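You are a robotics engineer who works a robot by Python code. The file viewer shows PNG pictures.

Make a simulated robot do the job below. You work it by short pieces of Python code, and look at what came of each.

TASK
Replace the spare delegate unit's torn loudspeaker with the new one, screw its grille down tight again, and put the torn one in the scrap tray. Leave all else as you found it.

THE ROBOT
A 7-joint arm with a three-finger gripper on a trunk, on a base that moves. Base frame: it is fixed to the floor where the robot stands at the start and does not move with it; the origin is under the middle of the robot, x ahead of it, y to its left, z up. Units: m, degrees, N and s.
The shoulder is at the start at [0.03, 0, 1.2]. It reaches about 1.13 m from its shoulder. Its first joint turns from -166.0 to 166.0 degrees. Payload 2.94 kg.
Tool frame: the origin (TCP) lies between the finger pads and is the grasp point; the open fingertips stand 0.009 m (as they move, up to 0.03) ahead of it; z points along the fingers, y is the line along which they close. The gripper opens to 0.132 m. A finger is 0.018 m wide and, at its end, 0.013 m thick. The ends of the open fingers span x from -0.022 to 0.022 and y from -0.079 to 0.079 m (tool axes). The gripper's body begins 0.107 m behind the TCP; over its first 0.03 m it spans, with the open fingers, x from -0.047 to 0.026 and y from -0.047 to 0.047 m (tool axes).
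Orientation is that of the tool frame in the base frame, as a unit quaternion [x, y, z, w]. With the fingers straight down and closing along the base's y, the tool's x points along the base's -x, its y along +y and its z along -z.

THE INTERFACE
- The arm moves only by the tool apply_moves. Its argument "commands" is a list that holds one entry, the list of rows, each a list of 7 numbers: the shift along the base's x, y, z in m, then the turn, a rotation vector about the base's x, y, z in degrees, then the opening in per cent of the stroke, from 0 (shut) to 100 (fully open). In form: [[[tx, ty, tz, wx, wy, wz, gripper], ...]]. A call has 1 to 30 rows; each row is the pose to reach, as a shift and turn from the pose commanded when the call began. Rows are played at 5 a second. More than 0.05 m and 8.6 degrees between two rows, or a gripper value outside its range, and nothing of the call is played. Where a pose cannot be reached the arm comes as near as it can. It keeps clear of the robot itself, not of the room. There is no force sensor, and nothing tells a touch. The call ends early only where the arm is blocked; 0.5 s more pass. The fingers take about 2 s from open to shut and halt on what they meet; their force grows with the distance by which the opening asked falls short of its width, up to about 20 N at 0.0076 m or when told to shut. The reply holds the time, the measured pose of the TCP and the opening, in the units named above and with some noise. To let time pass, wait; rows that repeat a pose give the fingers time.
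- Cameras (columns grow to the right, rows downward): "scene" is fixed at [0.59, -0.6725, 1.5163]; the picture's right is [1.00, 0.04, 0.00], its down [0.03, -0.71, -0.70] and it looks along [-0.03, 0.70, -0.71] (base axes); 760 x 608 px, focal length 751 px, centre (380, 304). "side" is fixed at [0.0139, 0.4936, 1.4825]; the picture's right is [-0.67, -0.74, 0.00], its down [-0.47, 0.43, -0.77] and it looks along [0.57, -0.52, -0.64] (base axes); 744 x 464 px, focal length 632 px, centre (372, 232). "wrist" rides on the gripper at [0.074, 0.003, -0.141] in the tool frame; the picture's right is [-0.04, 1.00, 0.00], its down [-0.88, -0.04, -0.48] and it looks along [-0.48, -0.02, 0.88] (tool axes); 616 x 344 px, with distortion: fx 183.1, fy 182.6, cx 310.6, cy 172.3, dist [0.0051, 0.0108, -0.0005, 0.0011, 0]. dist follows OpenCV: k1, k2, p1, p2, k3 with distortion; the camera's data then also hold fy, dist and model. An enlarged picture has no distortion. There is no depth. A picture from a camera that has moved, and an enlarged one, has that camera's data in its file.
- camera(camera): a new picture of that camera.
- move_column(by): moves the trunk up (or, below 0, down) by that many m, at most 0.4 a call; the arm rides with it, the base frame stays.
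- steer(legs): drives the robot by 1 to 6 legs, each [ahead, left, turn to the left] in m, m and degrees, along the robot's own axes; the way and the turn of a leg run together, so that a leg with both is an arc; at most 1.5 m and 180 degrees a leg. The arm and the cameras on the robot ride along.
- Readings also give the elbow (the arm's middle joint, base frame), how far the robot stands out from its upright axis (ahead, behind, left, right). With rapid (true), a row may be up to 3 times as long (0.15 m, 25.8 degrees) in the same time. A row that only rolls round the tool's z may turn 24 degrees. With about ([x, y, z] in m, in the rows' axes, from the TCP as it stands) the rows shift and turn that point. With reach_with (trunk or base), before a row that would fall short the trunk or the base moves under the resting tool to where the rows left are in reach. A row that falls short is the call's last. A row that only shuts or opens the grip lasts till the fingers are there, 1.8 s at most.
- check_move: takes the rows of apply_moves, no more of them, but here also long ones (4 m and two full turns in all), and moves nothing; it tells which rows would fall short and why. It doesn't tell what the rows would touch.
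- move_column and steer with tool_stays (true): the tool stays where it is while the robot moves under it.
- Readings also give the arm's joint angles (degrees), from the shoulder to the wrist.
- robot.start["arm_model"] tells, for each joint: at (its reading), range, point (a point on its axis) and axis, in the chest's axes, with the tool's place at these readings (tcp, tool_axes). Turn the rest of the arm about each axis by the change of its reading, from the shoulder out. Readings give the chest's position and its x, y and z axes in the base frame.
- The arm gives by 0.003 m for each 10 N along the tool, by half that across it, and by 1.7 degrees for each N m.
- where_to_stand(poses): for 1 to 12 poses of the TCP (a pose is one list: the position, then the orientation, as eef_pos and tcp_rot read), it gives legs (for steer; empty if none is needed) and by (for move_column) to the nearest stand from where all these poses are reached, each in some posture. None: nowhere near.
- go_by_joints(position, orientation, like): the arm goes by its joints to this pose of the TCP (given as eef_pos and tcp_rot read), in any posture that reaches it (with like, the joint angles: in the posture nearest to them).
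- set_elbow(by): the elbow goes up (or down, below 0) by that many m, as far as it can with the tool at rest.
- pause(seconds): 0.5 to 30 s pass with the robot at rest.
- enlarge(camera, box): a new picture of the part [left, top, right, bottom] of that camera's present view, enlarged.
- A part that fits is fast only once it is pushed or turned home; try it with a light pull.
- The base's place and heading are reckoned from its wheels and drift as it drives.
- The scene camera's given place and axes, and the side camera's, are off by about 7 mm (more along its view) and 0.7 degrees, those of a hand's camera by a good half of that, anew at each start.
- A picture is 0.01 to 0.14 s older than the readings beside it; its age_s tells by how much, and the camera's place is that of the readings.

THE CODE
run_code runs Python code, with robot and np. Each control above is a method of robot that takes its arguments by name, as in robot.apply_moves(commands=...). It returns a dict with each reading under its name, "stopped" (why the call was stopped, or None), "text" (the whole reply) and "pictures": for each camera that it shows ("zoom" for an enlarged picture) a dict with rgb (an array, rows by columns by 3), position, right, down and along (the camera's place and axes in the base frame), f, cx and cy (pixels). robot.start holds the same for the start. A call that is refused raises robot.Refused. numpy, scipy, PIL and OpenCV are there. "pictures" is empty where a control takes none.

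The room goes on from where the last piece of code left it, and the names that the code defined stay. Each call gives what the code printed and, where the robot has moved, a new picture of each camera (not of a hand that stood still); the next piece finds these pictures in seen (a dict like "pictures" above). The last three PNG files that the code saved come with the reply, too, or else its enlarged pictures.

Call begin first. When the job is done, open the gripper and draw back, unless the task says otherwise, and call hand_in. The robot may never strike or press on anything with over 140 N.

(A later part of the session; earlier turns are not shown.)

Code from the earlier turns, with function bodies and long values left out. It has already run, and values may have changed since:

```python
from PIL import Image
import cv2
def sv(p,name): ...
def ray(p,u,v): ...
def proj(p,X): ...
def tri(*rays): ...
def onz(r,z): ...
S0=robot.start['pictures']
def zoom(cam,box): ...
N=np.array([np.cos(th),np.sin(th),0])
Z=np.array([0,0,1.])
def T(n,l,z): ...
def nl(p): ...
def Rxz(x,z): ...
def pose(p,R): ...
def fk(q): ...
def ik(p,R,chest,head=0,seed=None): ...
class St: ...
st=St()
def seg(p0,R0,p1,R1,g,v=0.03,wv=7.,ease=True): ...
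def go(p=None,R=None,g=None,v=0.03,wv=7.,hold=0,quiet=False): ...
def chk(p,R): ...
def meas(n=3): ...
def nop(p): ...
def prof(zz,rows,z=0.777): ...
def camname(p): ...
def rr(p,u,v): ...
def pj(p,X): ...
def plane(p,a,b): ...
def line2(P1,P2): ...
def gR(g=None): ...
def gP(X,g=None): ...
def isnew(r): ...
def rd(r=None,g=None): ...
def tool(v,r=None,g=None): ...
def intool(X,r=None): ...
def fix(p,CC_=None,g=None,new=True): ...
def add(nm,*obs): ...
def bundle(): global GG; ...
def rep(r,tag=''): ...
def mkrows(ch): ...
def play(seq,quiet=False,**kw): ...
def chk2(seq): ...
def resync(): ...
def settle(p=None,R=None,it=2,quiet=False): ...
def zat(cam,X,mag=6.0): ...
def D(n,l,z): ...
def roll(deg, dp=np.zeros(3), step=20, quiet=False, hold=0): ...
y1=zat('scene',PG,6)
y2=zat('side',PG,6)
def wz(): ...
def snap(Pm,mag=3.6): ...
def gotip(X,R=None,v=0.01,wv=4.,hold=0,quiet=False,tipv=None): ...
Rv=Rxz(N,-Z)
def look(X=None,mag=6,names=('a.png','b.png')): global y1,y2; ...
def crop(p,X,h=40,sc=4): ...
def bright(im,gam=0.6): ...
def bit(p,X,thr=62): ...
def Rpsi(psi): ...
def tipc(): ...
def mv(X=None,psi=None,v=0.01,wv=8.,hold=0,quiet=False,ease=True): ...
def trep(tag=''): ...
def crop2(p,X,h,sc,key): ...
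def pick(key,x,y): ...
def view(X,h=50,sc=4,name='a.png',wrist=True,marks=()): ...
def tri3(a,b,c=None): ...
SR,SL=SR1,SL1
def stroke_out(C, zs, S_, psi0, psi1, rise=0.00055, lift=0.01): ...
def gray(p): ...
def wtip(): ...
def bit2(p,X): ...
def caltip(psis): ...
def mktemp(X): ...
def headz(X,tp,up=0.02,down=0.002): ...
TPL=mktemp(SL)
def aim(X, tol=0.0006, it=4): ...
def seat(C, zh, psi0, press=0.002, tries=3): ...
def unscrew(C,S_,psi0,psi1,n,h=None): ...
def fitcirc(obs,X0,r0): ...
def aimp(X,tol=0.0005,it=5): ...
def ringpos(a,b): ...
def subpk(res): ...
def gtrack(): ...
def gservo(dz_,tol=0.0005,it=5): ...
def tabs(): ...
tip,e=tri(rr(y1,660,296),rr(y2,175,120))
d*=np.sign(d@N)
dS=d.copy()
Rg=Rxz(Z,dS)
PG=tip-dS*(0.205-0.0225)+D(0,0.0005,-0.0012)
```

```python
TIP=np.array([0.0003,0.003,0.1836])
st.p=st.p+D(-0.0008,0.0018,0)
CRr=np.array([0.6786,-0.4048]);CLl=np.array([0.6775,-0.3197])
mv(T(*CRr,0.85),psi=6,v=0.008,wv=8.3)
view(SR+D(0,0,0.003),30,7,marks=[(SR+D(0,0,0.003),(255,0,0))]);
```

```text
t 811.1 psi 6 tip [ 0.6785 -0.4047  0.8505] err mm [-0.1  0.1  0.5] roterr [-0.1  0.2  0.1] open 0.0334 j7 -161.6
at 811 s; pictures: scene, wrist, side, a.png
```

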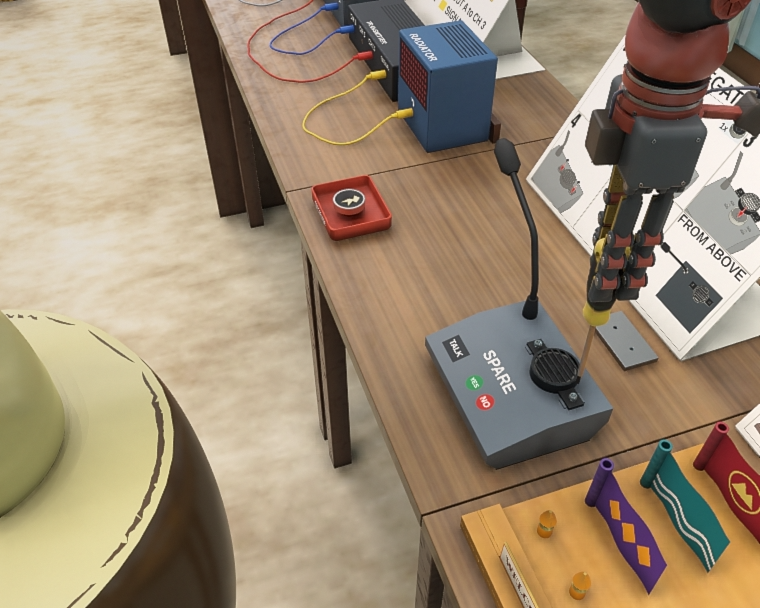

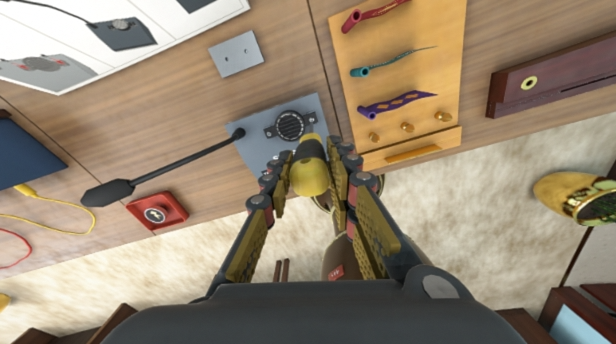

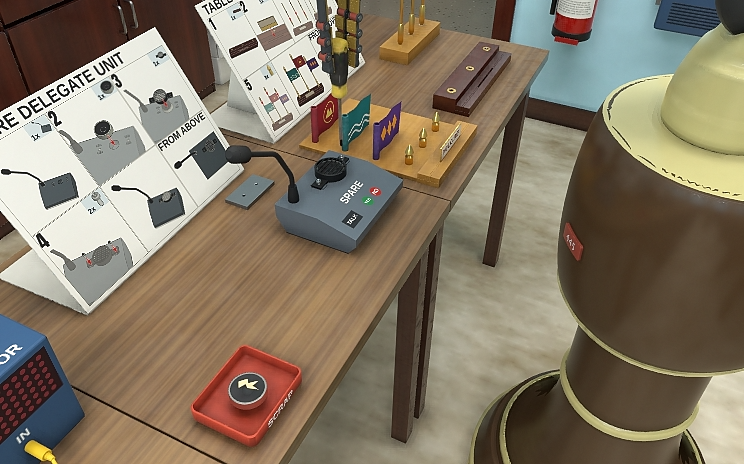

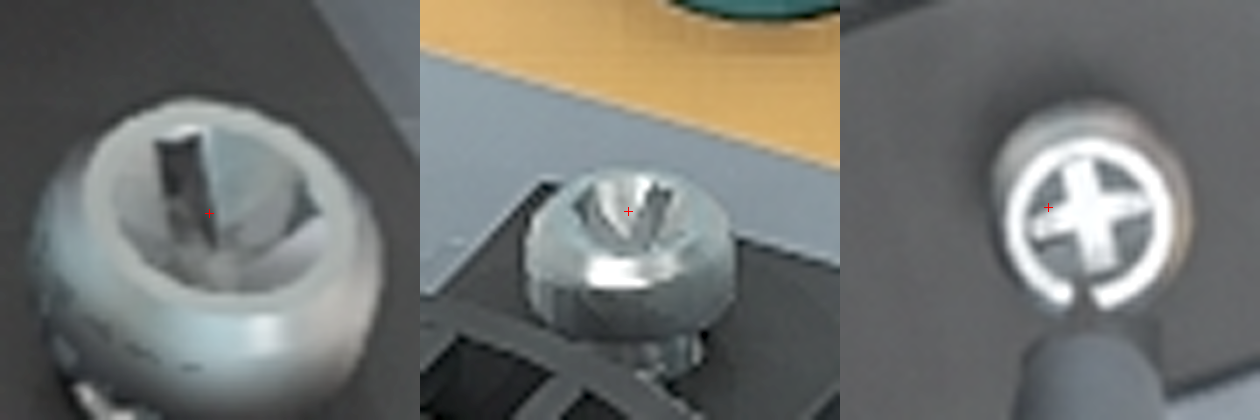

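```python
def screwin(C,S_,psi0,psi1,n,hb=0.0,press=0.003,stop_h=0.0008):
    os_=[];h,s=headz(S_,TPL);h-=hb
    for k in range(n):
        if h<stop_h: print('near home');break
        zh=S_[2]+h;outs=[];V=lambda: outs.append(view(S_+D(0,0,h+0.003),h=45,sc=3,name=None,wrist=False,marks=[(S_,(255,0,0))]))
        if not seat(C,zh,psi0,press): print('not seated');V();os_.append(np.vstack(outs*2));break
        mv(T(C[0],C[1],tipc()[2]-0.0006),psi=psi1,wv=7,quiet=True);trep('turned');V()
        mv(T(C[0],C[1],zh+0.007),v=0.002,quiet=True);V();os_.append(np.vstack(outs))
        h2,s=headz(S_,TPL);h2-=hb;print('head',round(h2*1000,2),s)
        stop=not(0.0002<h-h2<0.0010) or s<0.6
        h=h2
        if stop: break
    if os_: Image.fromarray(np.hstack(os_[-2:])).save('a.png')
    return h
screwin(CRr,SR,6,-268,1,hb=0.0005)
sv(wz(),'c.png')
```

```text
seat depth -2.6 lat [-0.0006  0.0006]
turned t 827.1 psi -268 tip [ 0.6798 -0.4055  0.8245] err mm [ 1.2 -0.7  2.7] roterr [-0.2  0.1  0.2] open 0.0334 j7 111.8
head 2.65 0.85
at 829 s; pictures: scene, wrist, side, a.png, c.png
```

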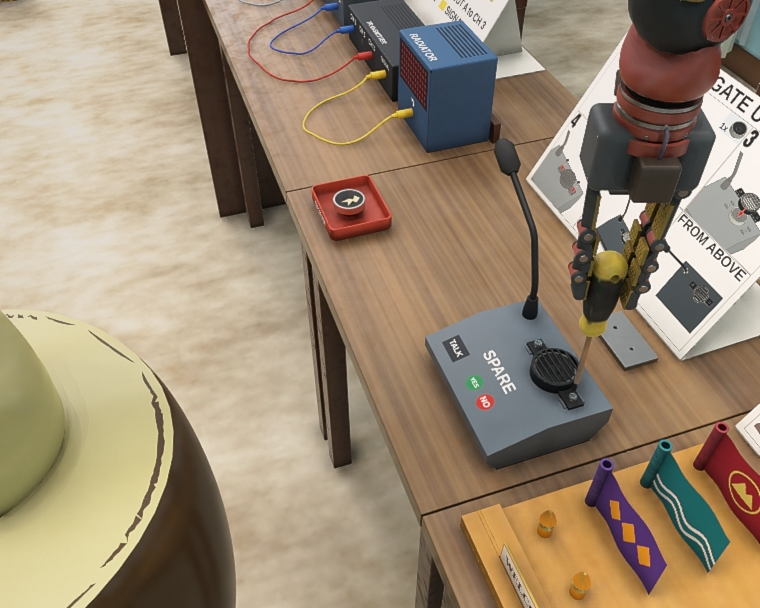

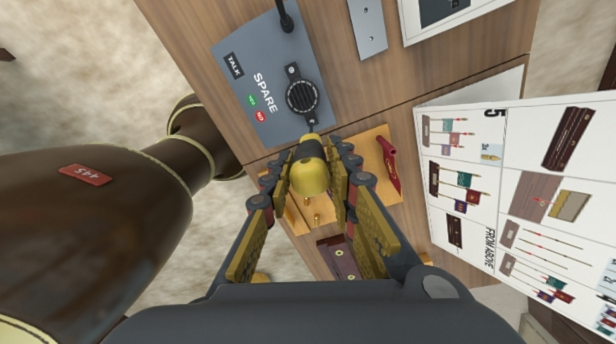

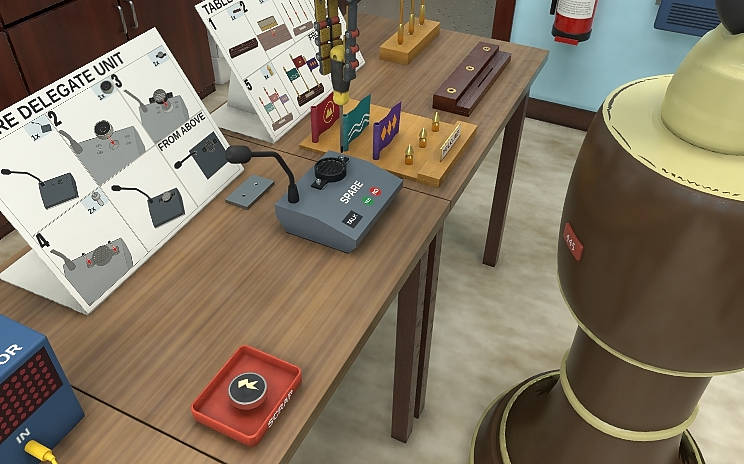

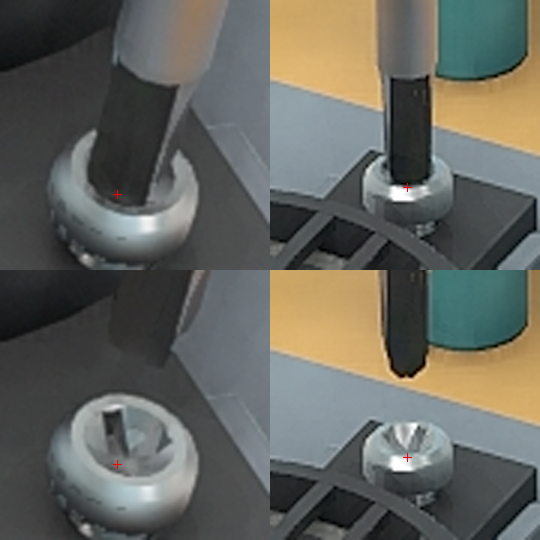

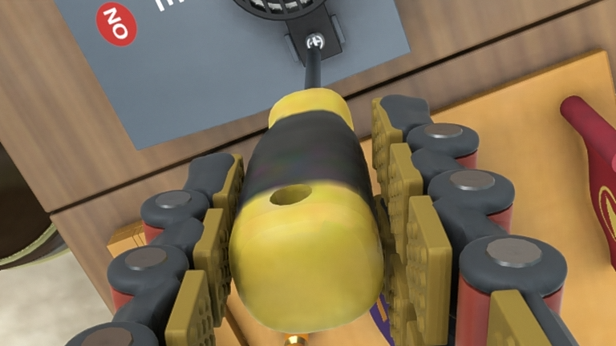

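```python
hR=screwin(CRr,SR,6,-268,3,hb=0.0005)
sv(wz(),'c.png')
```

```text
seat depth -2.4 lat [ 0.0002 -0.0003]
turned t 849.7 psi -268 tip [ 0.6793 -0.4047  0.8243] err mm [0.7 0.1 3.1] roterr [-0.2  0.1  0.1] open 0.0334 j7 112.1
head 2.0 0.83
  seat depth -3.4 lat [-0.0005 -0.0005]
turned t 871.3 psi -268 tip [ 0.679  -0.4055  0.8232] err mm [ 0.4 -0.7  2.7] roterr [-0.2  0.2  0.3] open 0.0334 j7 112.1
head 1.45 0.83
  seat depth -3.6 lat [-0.     -0.0017]
turned t 893.2 psi -268 tip [ 0.6797 -0.4051  0.8228] err mm [ 1.1 -0.3  2.9] roterr [-0.1 -0.1  0.2] open 0.0334 j7 111.9
head 0.8 0.8
at 895 s; pictures: scene, wrist, side, a.png, c.png
```

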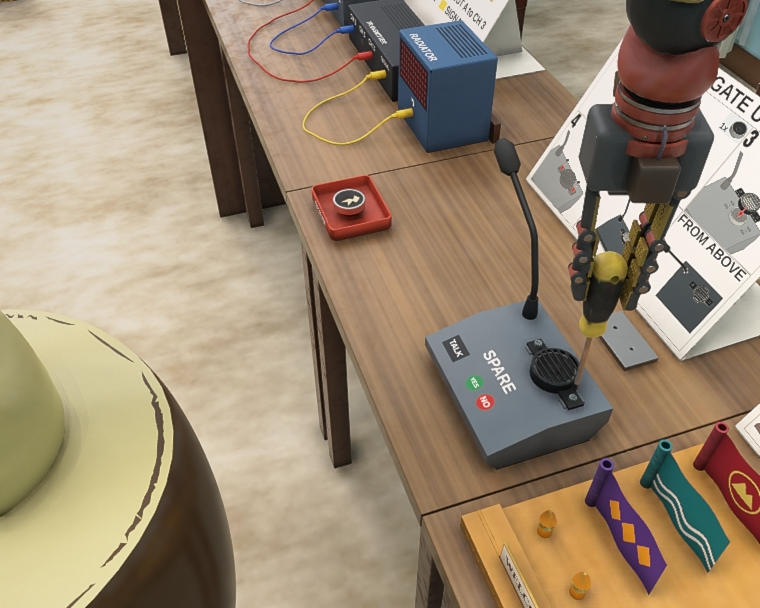

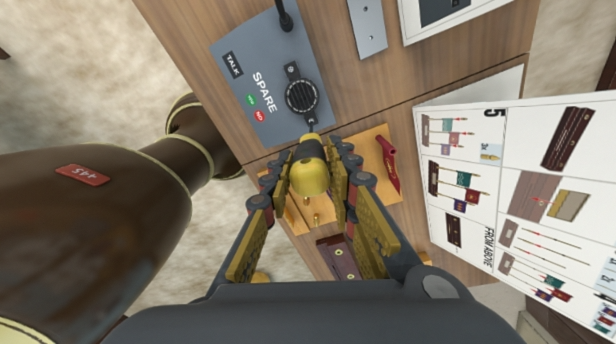

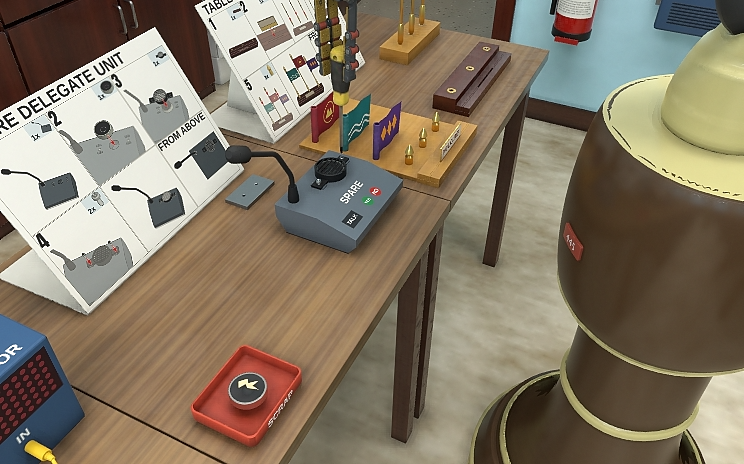

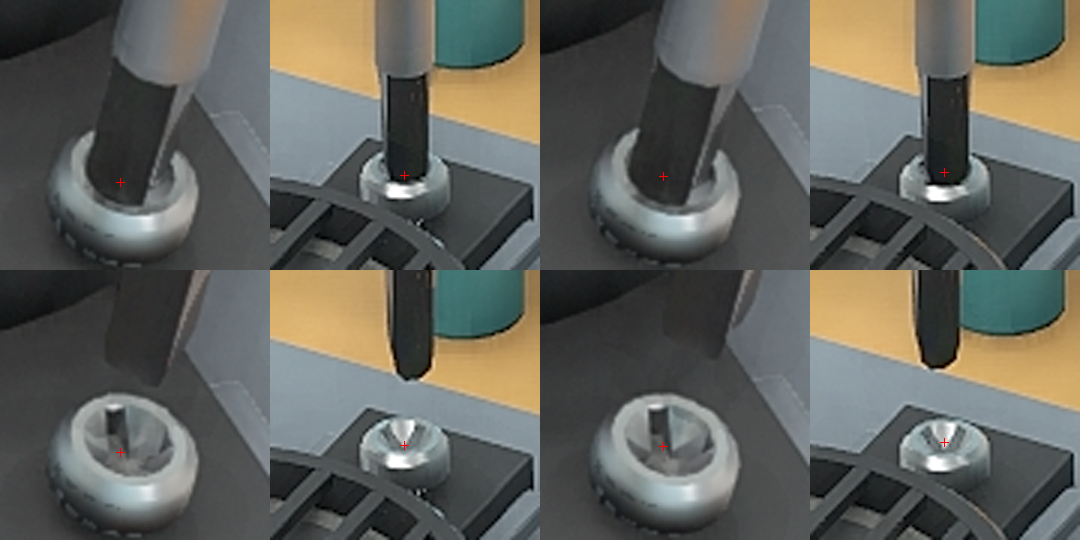

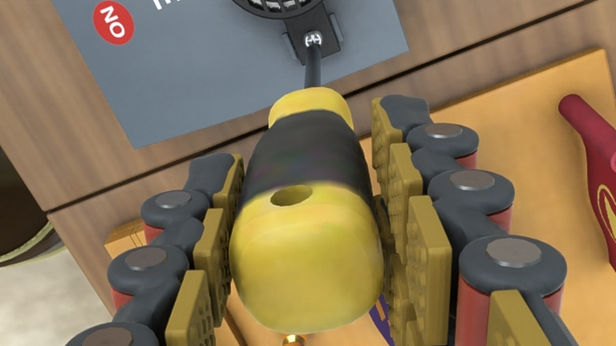

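```python
mv(T(*CRr,0.85),v=0.005,quiet=True)
mv(T(*CLl,0.85),psi=6,v=0.01,wv=8.3)
view(SL+D(0,0,0.003),30,7,marks=[(SL+D(0,0,0.003),(255,0,0))]);
```

```text
t 904.5 psi 6 tip [ 0.676  -0.3193  0.8496] err mm [-1.5  0.4 -0.4] roterr [-0.   0.3  0.2] open 0.0334 j7 -153.7
at 905 s; pictures: scene, wrist, side, a.png
```

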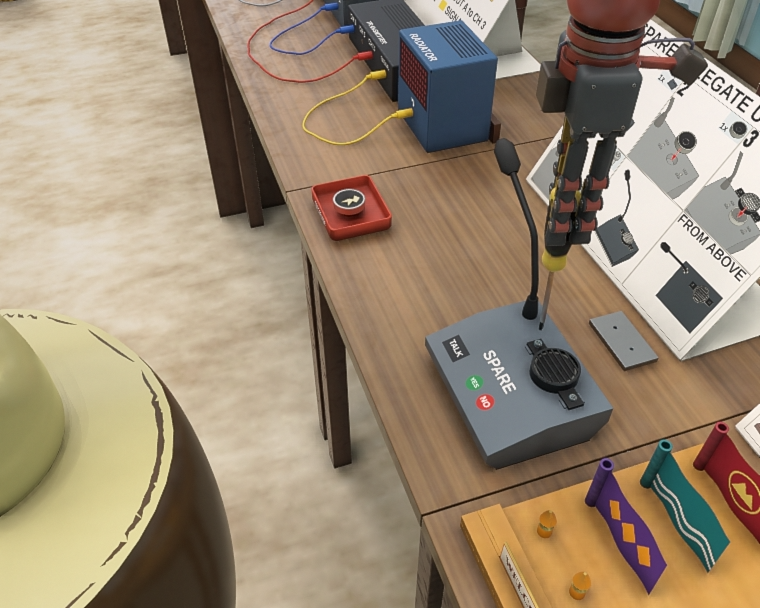

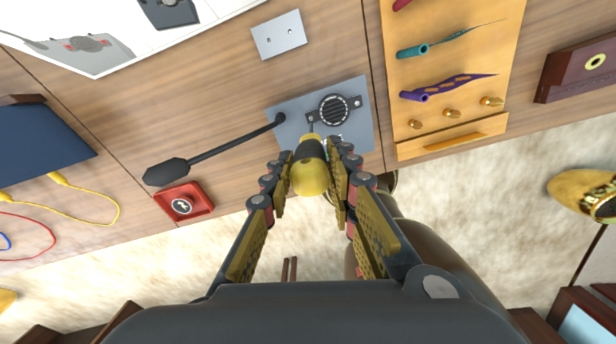

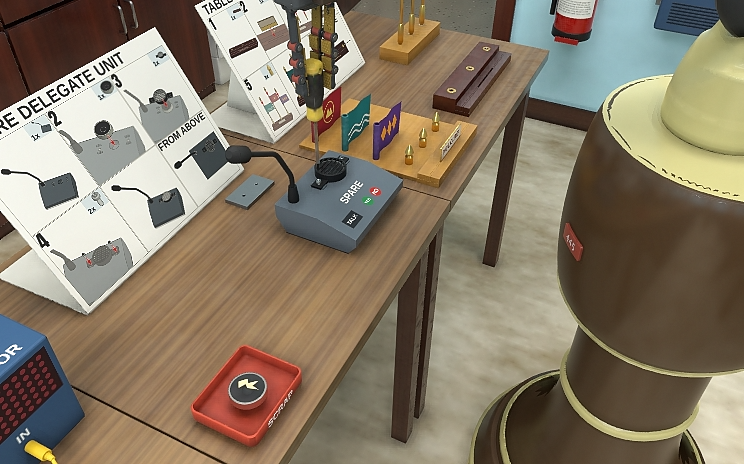

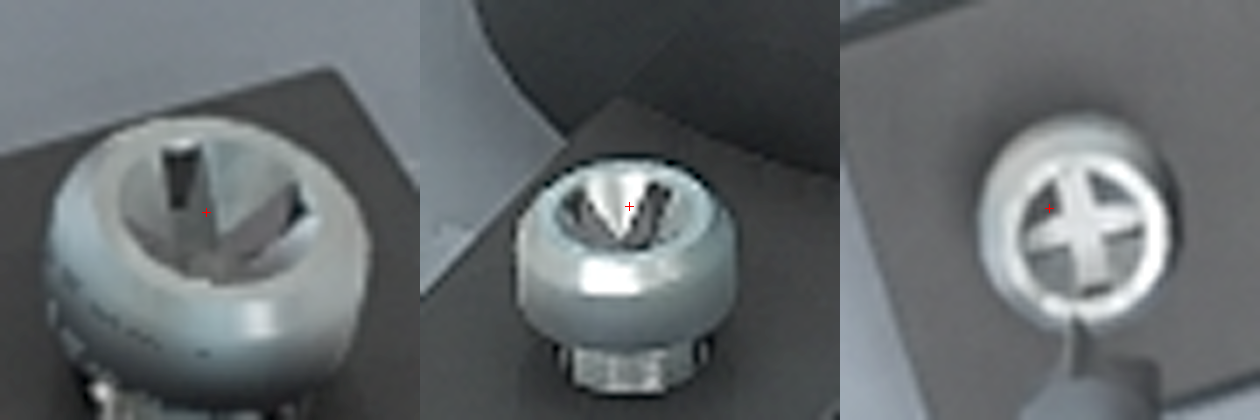

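```python
hL=screwin(CLl,SL,6,-268,4,hb=0.0)
sv(wz(),'c.png')
```

```text
seat depth -2.8 lat [0.0003 0.0006]
turned t 920.6 psi -268 tip [ 0.679  -0.32    0.8232] err mm [ 1.5 -0.3  1.2] roterr [-0.2 -0.2  0.2] open 0.0332 j7 120.4
head 2.5 0.93
  seat depth -3.0 lat [-0.001  -0.0005]
turned t 946.0 psi -268 tip [ 0.6774 -0.3197  0.8233] err mm [-0.1  0.   2. ] roterr [-0.3  0.   0.2] open 0.0332 j7 120.6
head 1.9 0.91
  seat depth -3.4 lat [-0.0003 -0.0011]
turned t 967.6 psi -268 tip [ 0.6781 -0.3193  0.8244] err mm [0.6 0.4 3.7] roterr [-0.2 -0.1  0.2] open 0.0332 j7 120.6
head 1.4 0.91
  seat depth -1.7 lat [-0.0013 -0.0005]
turned t 989.6 psi -268 tip [ 0.6774 -0.3201  0.8238] err mm [-0.1 -0.4  3.6] roterr [-0.  -0.2  0.2] open 0.0332 j7 120.4
head 0.7 0.9
at 992 s; pictures: scene, wrist, side, a.png, c.png
```

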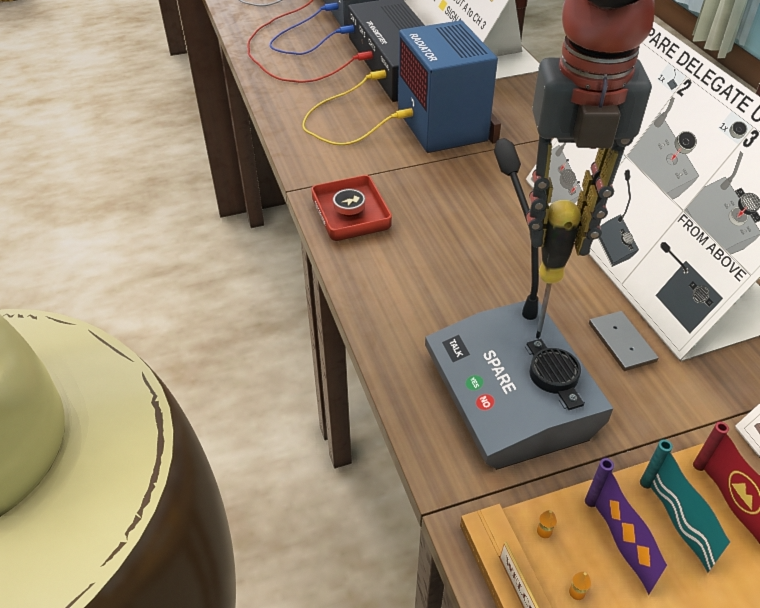

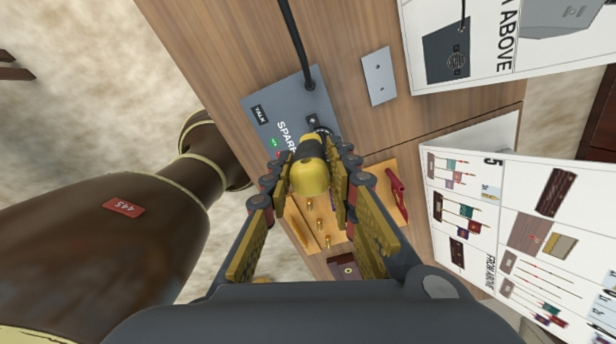

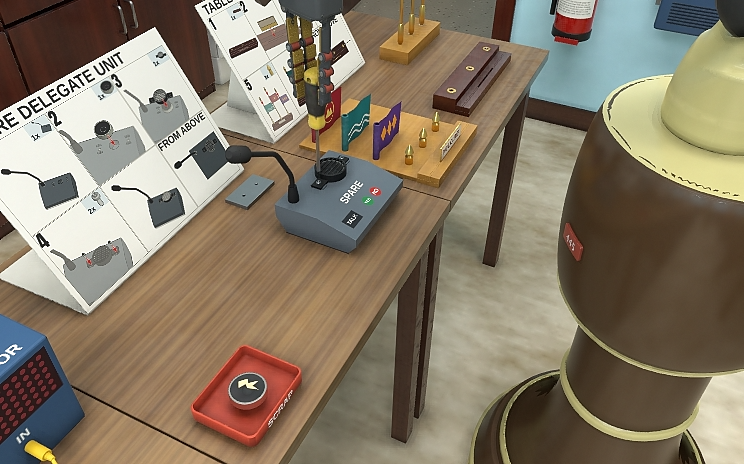

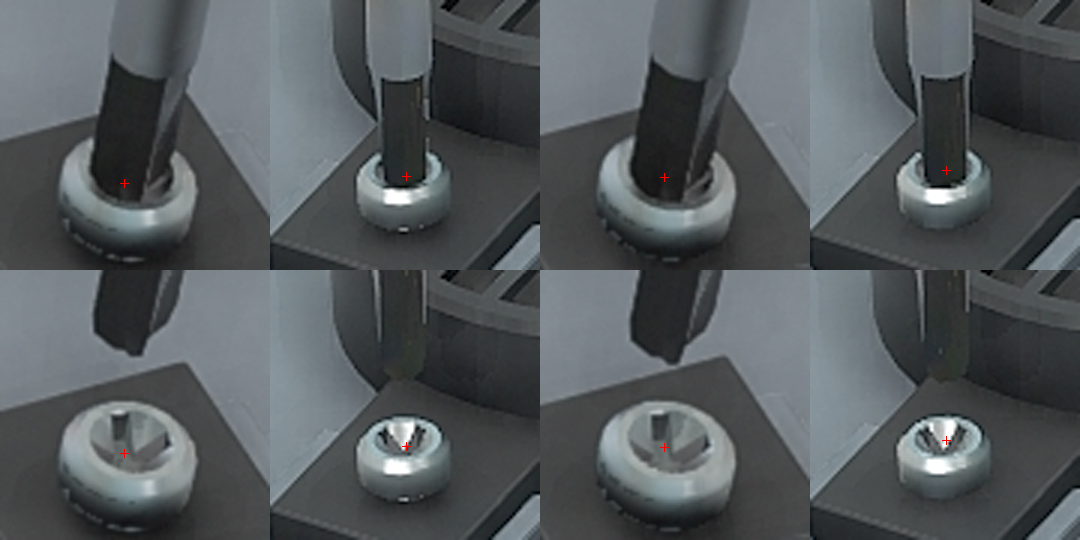

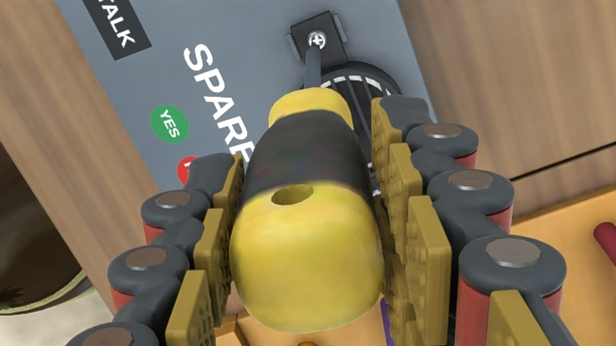

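```python
UBOX=[455,350,620,470]
def uz(): return gray(zoom('scene',UBOX))
U0=uz();pz=zoom('scene',UBOX)
def upatch(X,h=28):
    u,v=np.round(pj(pz,X)).astype(int);return u,v,U0[v-h:v+h,u-h:u+h].copy(),h
UP=[upatch(onz(rr(S0['scene'],485,402),0.803)),upatch(T(0.7183,-0.4271,0.8155),20)]
def umove():
    g=uz();out=[]
    for u,v,tm,h in UP:
        a,b,s=subpk(cv2.matchTemplate(g[v-h-14:v+h+14,u-h-14:u+h+14],tm,cv2.TM_CCOEFF_NORMED));out.append(np.hypot(a-14,b-14)*0.27)
    return round(float(max(out)),2)
def holeu():
    im=wz()['rgb'].astype(np.float32)[172:222,235:375];g=cv2.GaussianBlur(im,(0,0),1.0)
    k=np.zeros((22,50),np.float32);cv2.ellipse(k,(25,11),(20,8),0,0,360,1,-1)
    res=cv2.matchTemplate(-g[...,0],k,cv2.TM_CCOEFF_NORMED);i,j=np.unravel_index(np.argmax(res),res.shape)
    return j+25+235,i+11+172
def tstep(dpsi,wv=4):
    mv(psi=st.psi+dpsi,wv=wv,hold=1,quiet=True,ease=abs(dpsi)>30)
    m=tool(TIP);yaw=np.degrees((rd()[1]*st.R.inv()).as_rotvec()[2]);hu=holeu();um=umove()
    print('psi',round(st.psi),'tipz',round(m[2],4),'yaw err',round(yaw,2),'hole',hu,'unit',um,'open',st.r['opening'])
    return hu[0],um,m[2]
def final(C,S_,h,psi0,first,pmin,press=0.004,slip=6):
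    if not seat(C,S_[2]+h,psi0,press): print('not seated');return False
    X=tipc();mv(X*0.5+T(C[0],C[1],X[2])*0.5,quiet=True)
    h0,_=holeu();print('hole',h0)
    hit=False;stp=first
    while st.psi+stp>=pmin:
        hu,um,z=tstep(stp,wv=6 if stp<-30 else 3);stp=-15
        if abs(hu-h0)>slip or um>0.6 or z>S_[2]+h-0.0005: hit=True;break
    view(S_+D(0,0,0.003),h=45,sc=4,marks=[(S_,(255,0,0))]);sv(wz(),'c.png');return hit
print(final(CLl,SL,0.0007,6,-150,-310))
```

```text
seat depth -2.8 lat [-0.001   0.0008]
hole 292
psi -144 tipz 0.8232 yaw err 0.02 hole (np.int64(293), np.int64(198)) unit 0.02 open 0.0332
psi -159 tipz 0.8231 yaw err -0.06 hole (np.int64(295), np.int64(197)) unit 0.03 open 0.0332
psi -174 tipz 0.8228 yaw err 0.36 hole (np.int64(298), np.int64(197)) unit 0.02 open 0.0332
psi -189 tipz 0.8227 yaw err 0.1 hole (np.int64(260), np.int64(183)) unit 0.02 open 0.0332
True
at 1014 s; pictures: scene, wrist, side, a.png, c.png
```

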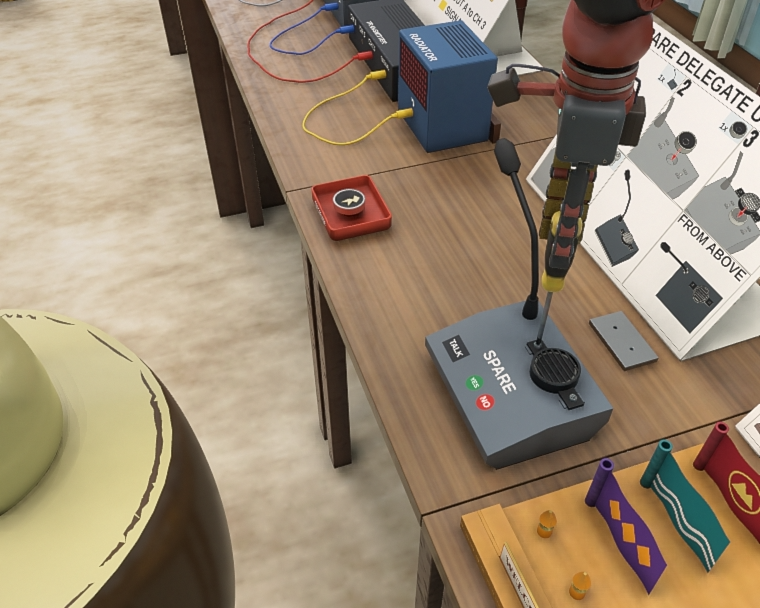

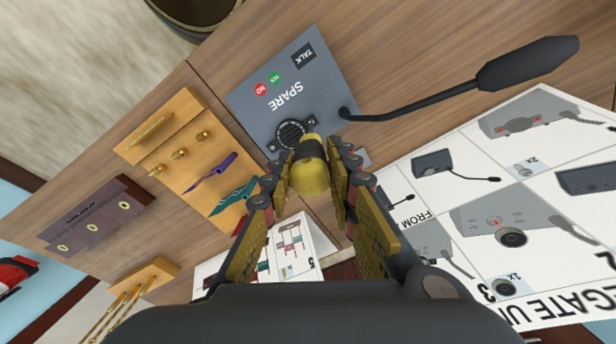

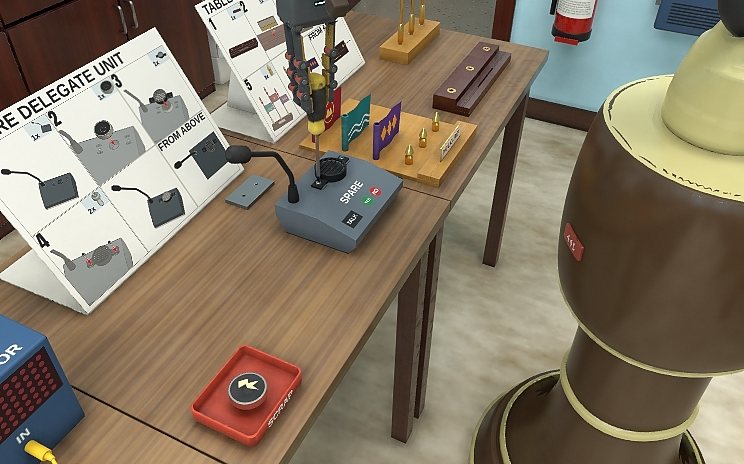

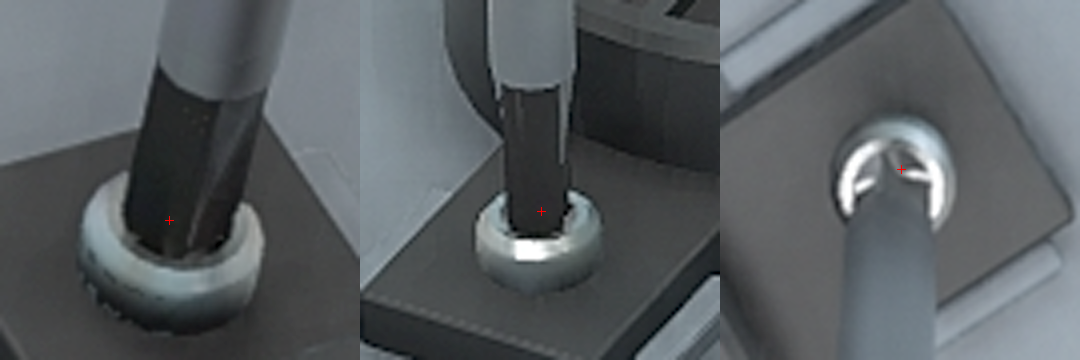

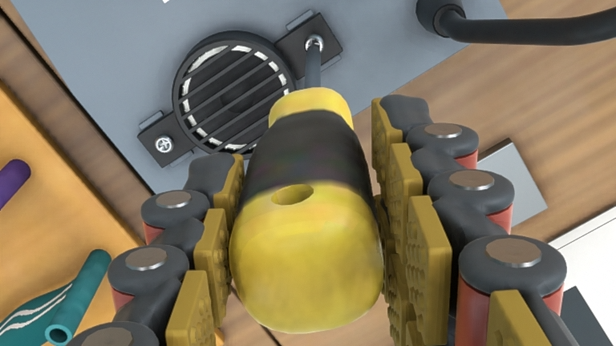

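```python
def hgrad():
    im=wz()['rgb'];g=np.log(cv2.GaussianBlur(im.astype(np.float32)[...,:2].sum(2),(0,0),1.0)+20)
    m=np.hypot(cv2.Sobel(g,cv2.CV_32F,1,0),cv2.Sobel(g,cv2.CV_32F,0,1));return np.minimum(m,0.25),im
HG,_=hgrad();HT=HG[183:210,265:320].copy()
STRIP=[]
def holeu():
    m,im=hgrad();a,b,s=subpk(cv2.matchTemplate(m[173:224,225:375],HT,cv2.TM_CCOEFF_NORMED))
    STRIP.append(im[160:230,235:375]);return round(float(a+225+27),1),round(float(s),2)
def more(S_,h,pmin,slip=5,stp=-15):
    STRIP.clear();h0,_=holeu();print('hole',h0);hit=False
    while st.psi+stp>=pmin:
        hu,um,z=tstep(stp,wv=3)
        if abs(hu-h0)>slip or um>0.6 or z>S_[2]+h-0.0003: hit=True;break
    view(S_+D(0,0,0.003),h=45,sc=4,marks=[(S_,(255,0,0))]);Image.fromarray(np.hstack(STRIP[-8:])).save('c.png');return hit
print(more(SL,0.0,-312))
```

```text
hole 292.0
psi -204 tipz 0.8228 yaw err -0.16 hole (291.3, 0.89) unit 0.02 open 0.0332
psi -219 tipz 0.822 yaw err -0.1 hole (291.6, 0.79) unit 0.01 open 0.0332
psi -234 tipz 0.8219 yaw err -0.1 hole (291.5, 0.75) unit 0.01 open 0.0332
psi -249 tipz 0.8219 yaw err 0.05 hole (291.4, 0.7) unit 0.02 open 0.0332
psi -264 tipz 0.8224 yaw err 0.24 hole (291.3, 0.71) unit 0.02 open 0.0332
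psi -279 tipz 0.8226 yaw err -0.01 hole (291.0, 0.81) unit 0.02 open 0.0332
psi -294 tipz 0.8226 yaw err -0.06 hole (290.8, 0.84) unit 0.02 open 0.0332
psi -309 tipz 0.8226 yaw err 0.08 hole (290.7, 0.84) unit 0.02 open 0.0332
False
at 1025 s; pictures: scene, wrist, side, a.png, c.png
```

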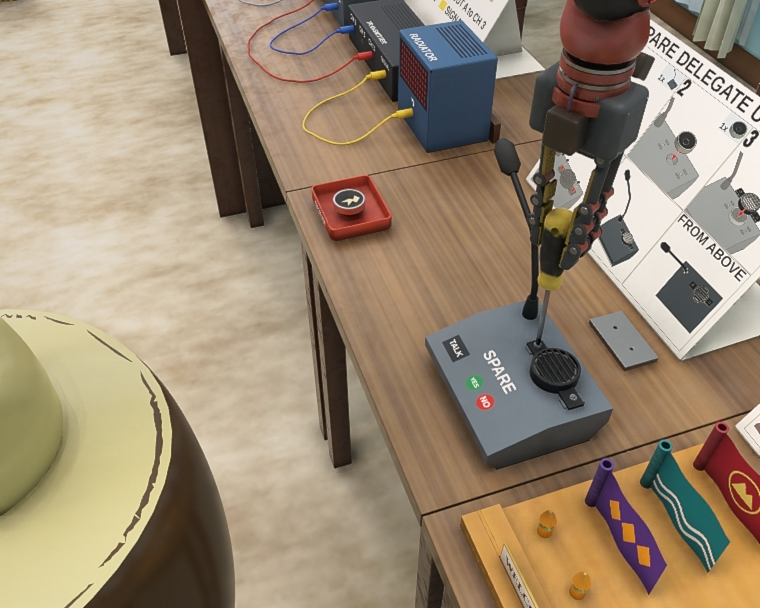

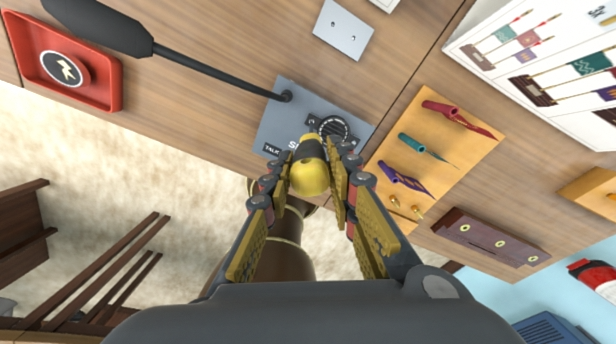

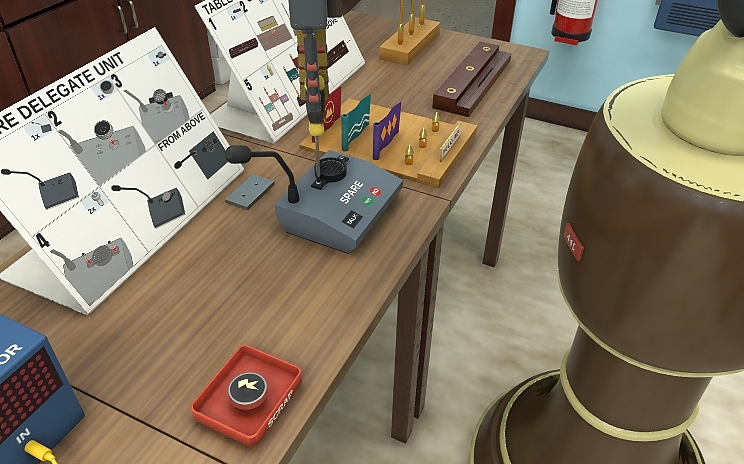

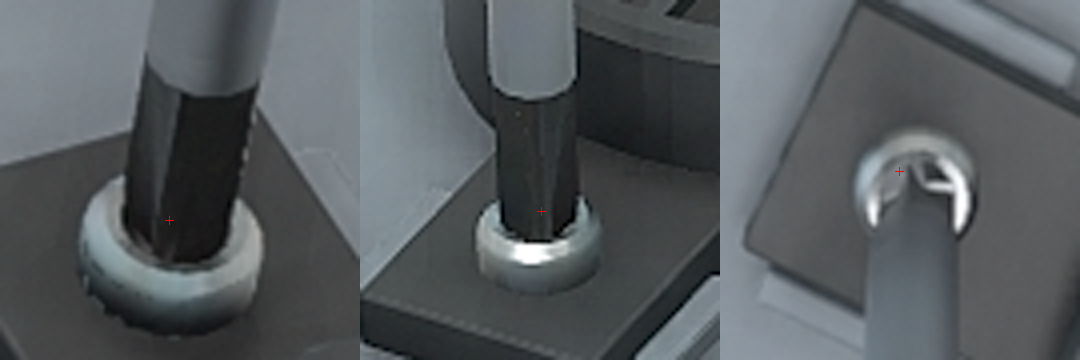

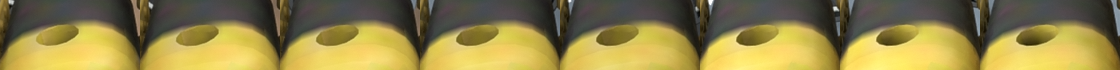

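```python
def liftout(C,S_):
    mv(psi=st.psi+3,quiet=True)
    mv(T(C[0],C[1],S_[2]+0.008),v=0.002,quiet=True)
    print('head',headz(S_,TPL))
liftout(CLl,SL)
ok=seat(CLl,SL[2],-35,0.004)
if ok:
    X=tipc();mv(X*0.5+T(*CLl,X[2])*0.5,quiet=True)
    print(more(SL,0.0,-200,stp=-10))
```

```text
head (5e-05, 0.84)
  seat depth -2.4 lat [-0.0016  0.0015]
hole 291.8
psi -45 tipz 0.823 yaw err 0.39 hole (291.3, 0.86) unit 0.02 open 0.0332
psi -55 tipz 0.8226 yaw err 0.13 hole (291.1, 0.85) unit 0.05 open 0.0332
psi -65 tipz 0.8226 yaw err 0.28 hole (291.0, 0.84) unit 0.03 open 0.0332
psi -75 tipz 0.8217 yaw err 0.52 hole (292.2, 0.85) unit 0.05 open 0.0332
psi -85 tipz 0.8217 yaw err 0.43 hole (292.4, 0.85) unit 0.02 open 0.0332
psi -95 tipz 0.8222 yaw err 0.05 hole (292.1, 0.86) unit 0.03 open 0.0332
psi -105 tipz 0.8221 yaw err 0.39 hole (291.0, 0.86) unit 0.06 open 0.0332
psi -115 tipz 0.8221 yaw err 0.37 hole (291.3, 0.87) unit 0.06 open 0.0332
psi -125 tipz 0.8229 yaw err 0.34 hole (291.2, 0.88) unit 0.05 open 0.0332
psi -135 tipz 0.8229 yaw err 0.39 hole (291.3, 0.88) unit 0.07 open 0.0332
psi -145 tipz 0.822 yaw err 0.19 hole (291.5, 0.87) unit 0.1 open 0.0332
psi -155 tipz 0.8223 yaw err 0.5 hole (291.5, 0.89) unit 0.08 open 0.0332
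psi -165 tipz 0.8224 yaw err 0.34 hole (291.6, 0.94) unit 0.1 open 0.0332
psi -175 tipz 0.8224 yaw err 0.66 hole (291.9, 0.97) unit 0.09 open 0.0332
psi -185 tipz 0.8222 yaw err 0.57 hole (292.0, 0.98) unit 0.09 open 0.0332
psi -195 tipz 0.8225 yaw err 0.58 hole (292.1, 0.98) unit 0.1 open 0.0332
False
at 1059 s; pictures: scene, wrist, side, a.png, c.png
```

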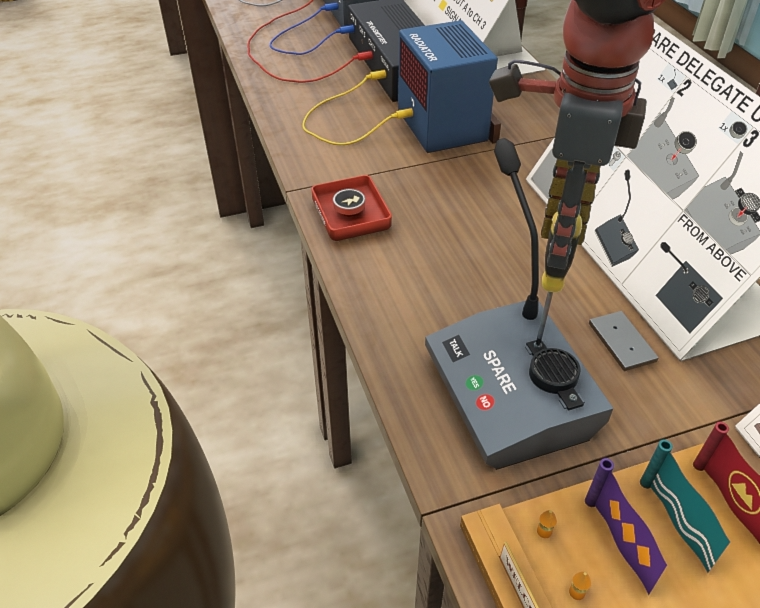

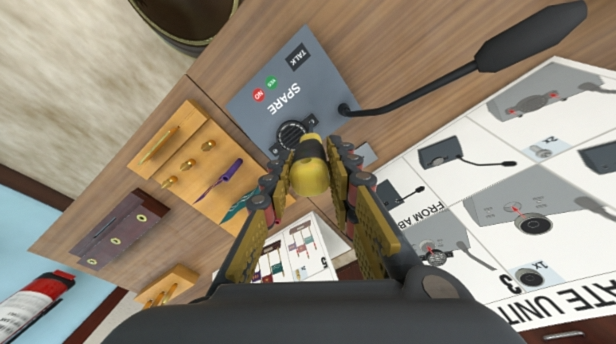

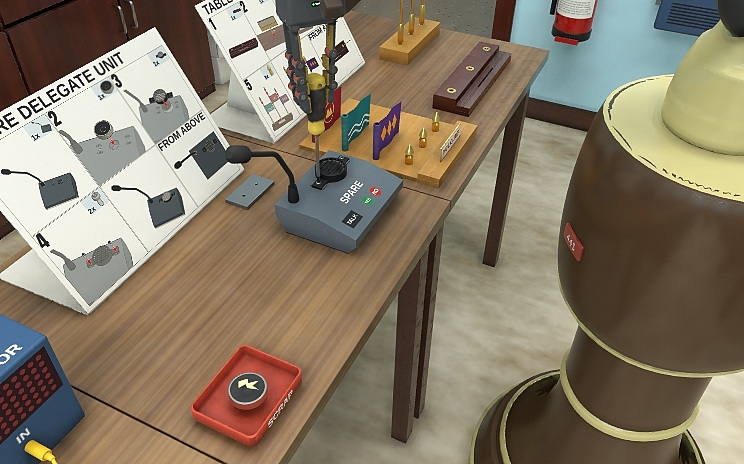

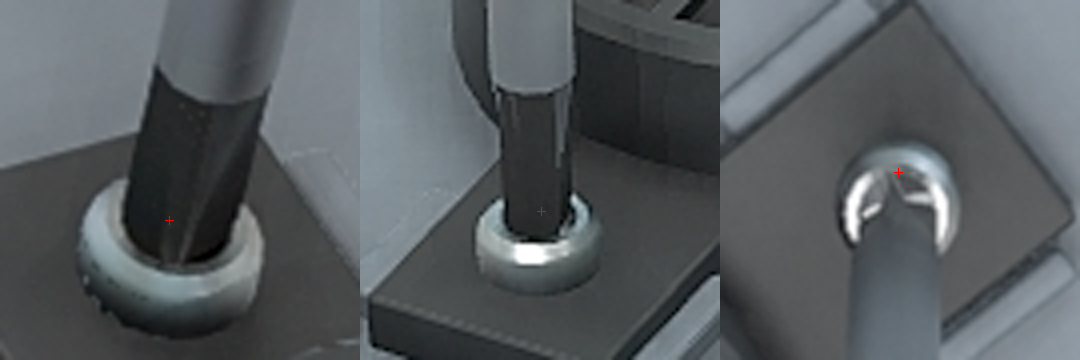

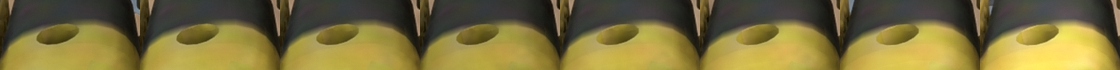

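```python
def yawerr(): return np.degrees((rd()[1]*st.R.inv()).as_rotvec()[2])
def more(S_,h,pmin,slip=4,stp=-10,ymax=1.1):
    STRIP.clear();h0,_=holeu();print('hole',h0);hit=False
    while st.psi+stp>=pmin:
        hu,um,z=tstep(stp,wv=3)
        if abs(hu-h0)>slip or um>0.6 or z>S_[2]+h-0.0003 or yawerr()>ymax: hit=True;break
    view(S_+D(0,0,0.003),h=45,sc=4,marks=[(S_,(255,0,0))]);Image.fromarray(np.hstack(STRIP[-8:])).save('c.png');return hit
print(more(SL,0.0,-256))
```

```text
hole 292.0
psi -205 tipz 0.8225 yaw err 0.61 hole (292.5, 0.89) unit 0.11 open 0.0332
psi -215 tipz 0.8219 yaw err 0.91 hole (291.6, 0.84) unit 0.11 open 0.0332
psi -225 tipz 0.8218 yaw err 0.76 hole (291.7, 0.8) unit 0.13 open 0.0332
psi -235 tipz 0.8218 yaw err 0.59 hole (291.7, 0.73) unit 0.12 open 0.0332
psi -245 tipz 0.8221 yaw err 0.79 hole (291.5, 0.71) unit 0.13 open 0.0332
psi -255 tipz 0.8221 yaw err 0.78 hole (291.4, 0.7) unit 0.14 open 0.0332
False
at 1066 s; pictures: scene, wrist, side, a.png, c.png
```

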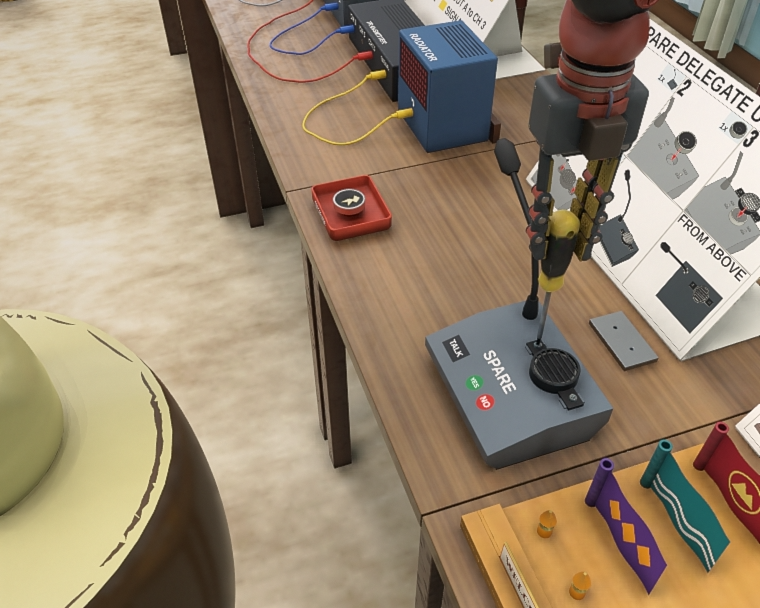

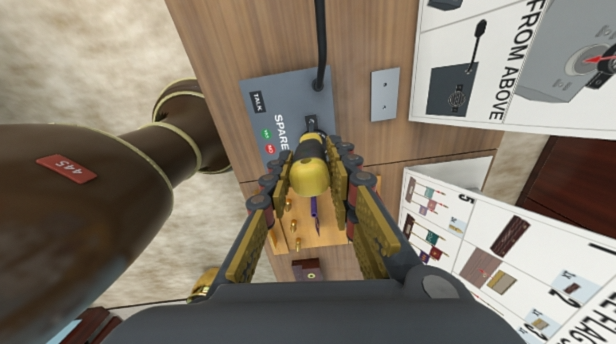

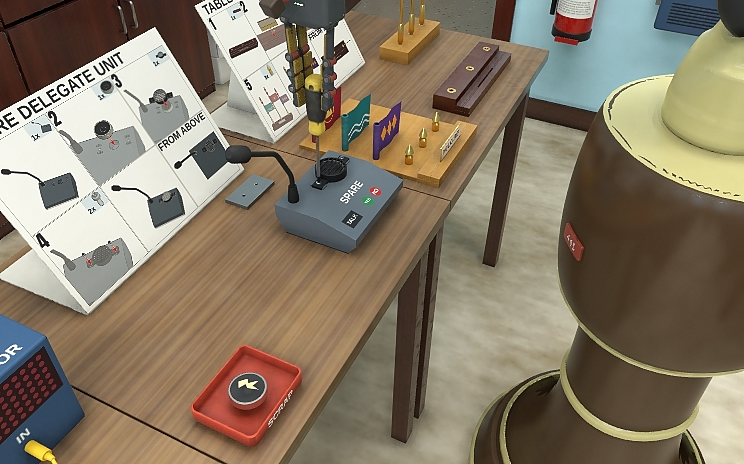

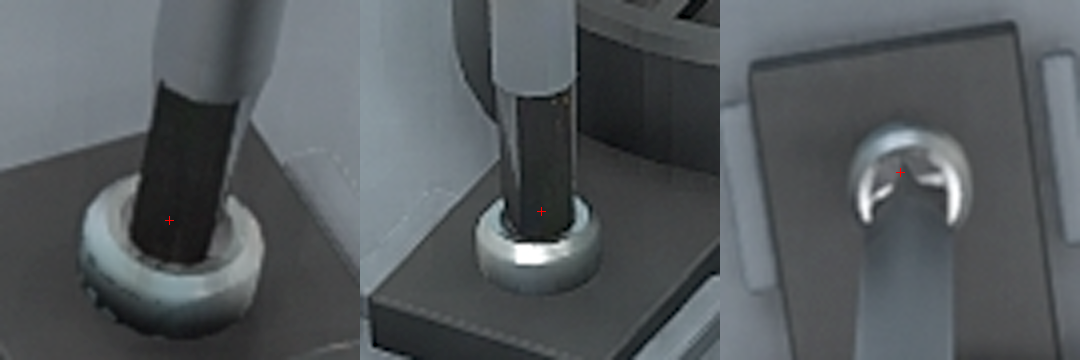

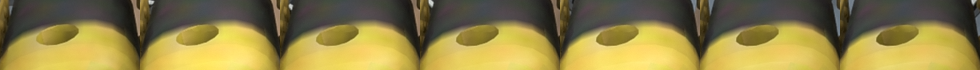

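```python
liftout(CLl,SL)
mv(T(*CLl,0.85),v=0.005,quiet=True)
mv(T(*CRr,0.85),psi=6,v=0.01,wv=8.3)
print([headz(SL,TPL) for i in range(3)],headz(SR,TPL))
look(SL,names=None)
Image.fromarray(np.hstack([bright(crop(y1,SL,35,8),.8),bright(crop(y2,SL,35,8),.8)])).save('b.png')
view(SR+D(0,0,0.001),30,7,marks=[(SR+D(0,0,0.001),(255,0,0))]);
```

```text
head (-5e-05, 0.94)
 t 1078.0 psi 6 tip [ 0.677  -0.4045  0.8503] err mm [-1.6  0.3  0.3] roterr [-0.   0.3 -0.1] open 0.0332 j7 -161.7
[(-5e-05, 0.93), (-5e-05, 0.93), (-5e-05, 0.93)] (0.00135, 0.81)
at 1078 s; pictures: scene, wrist, side, b.png, a.png
```

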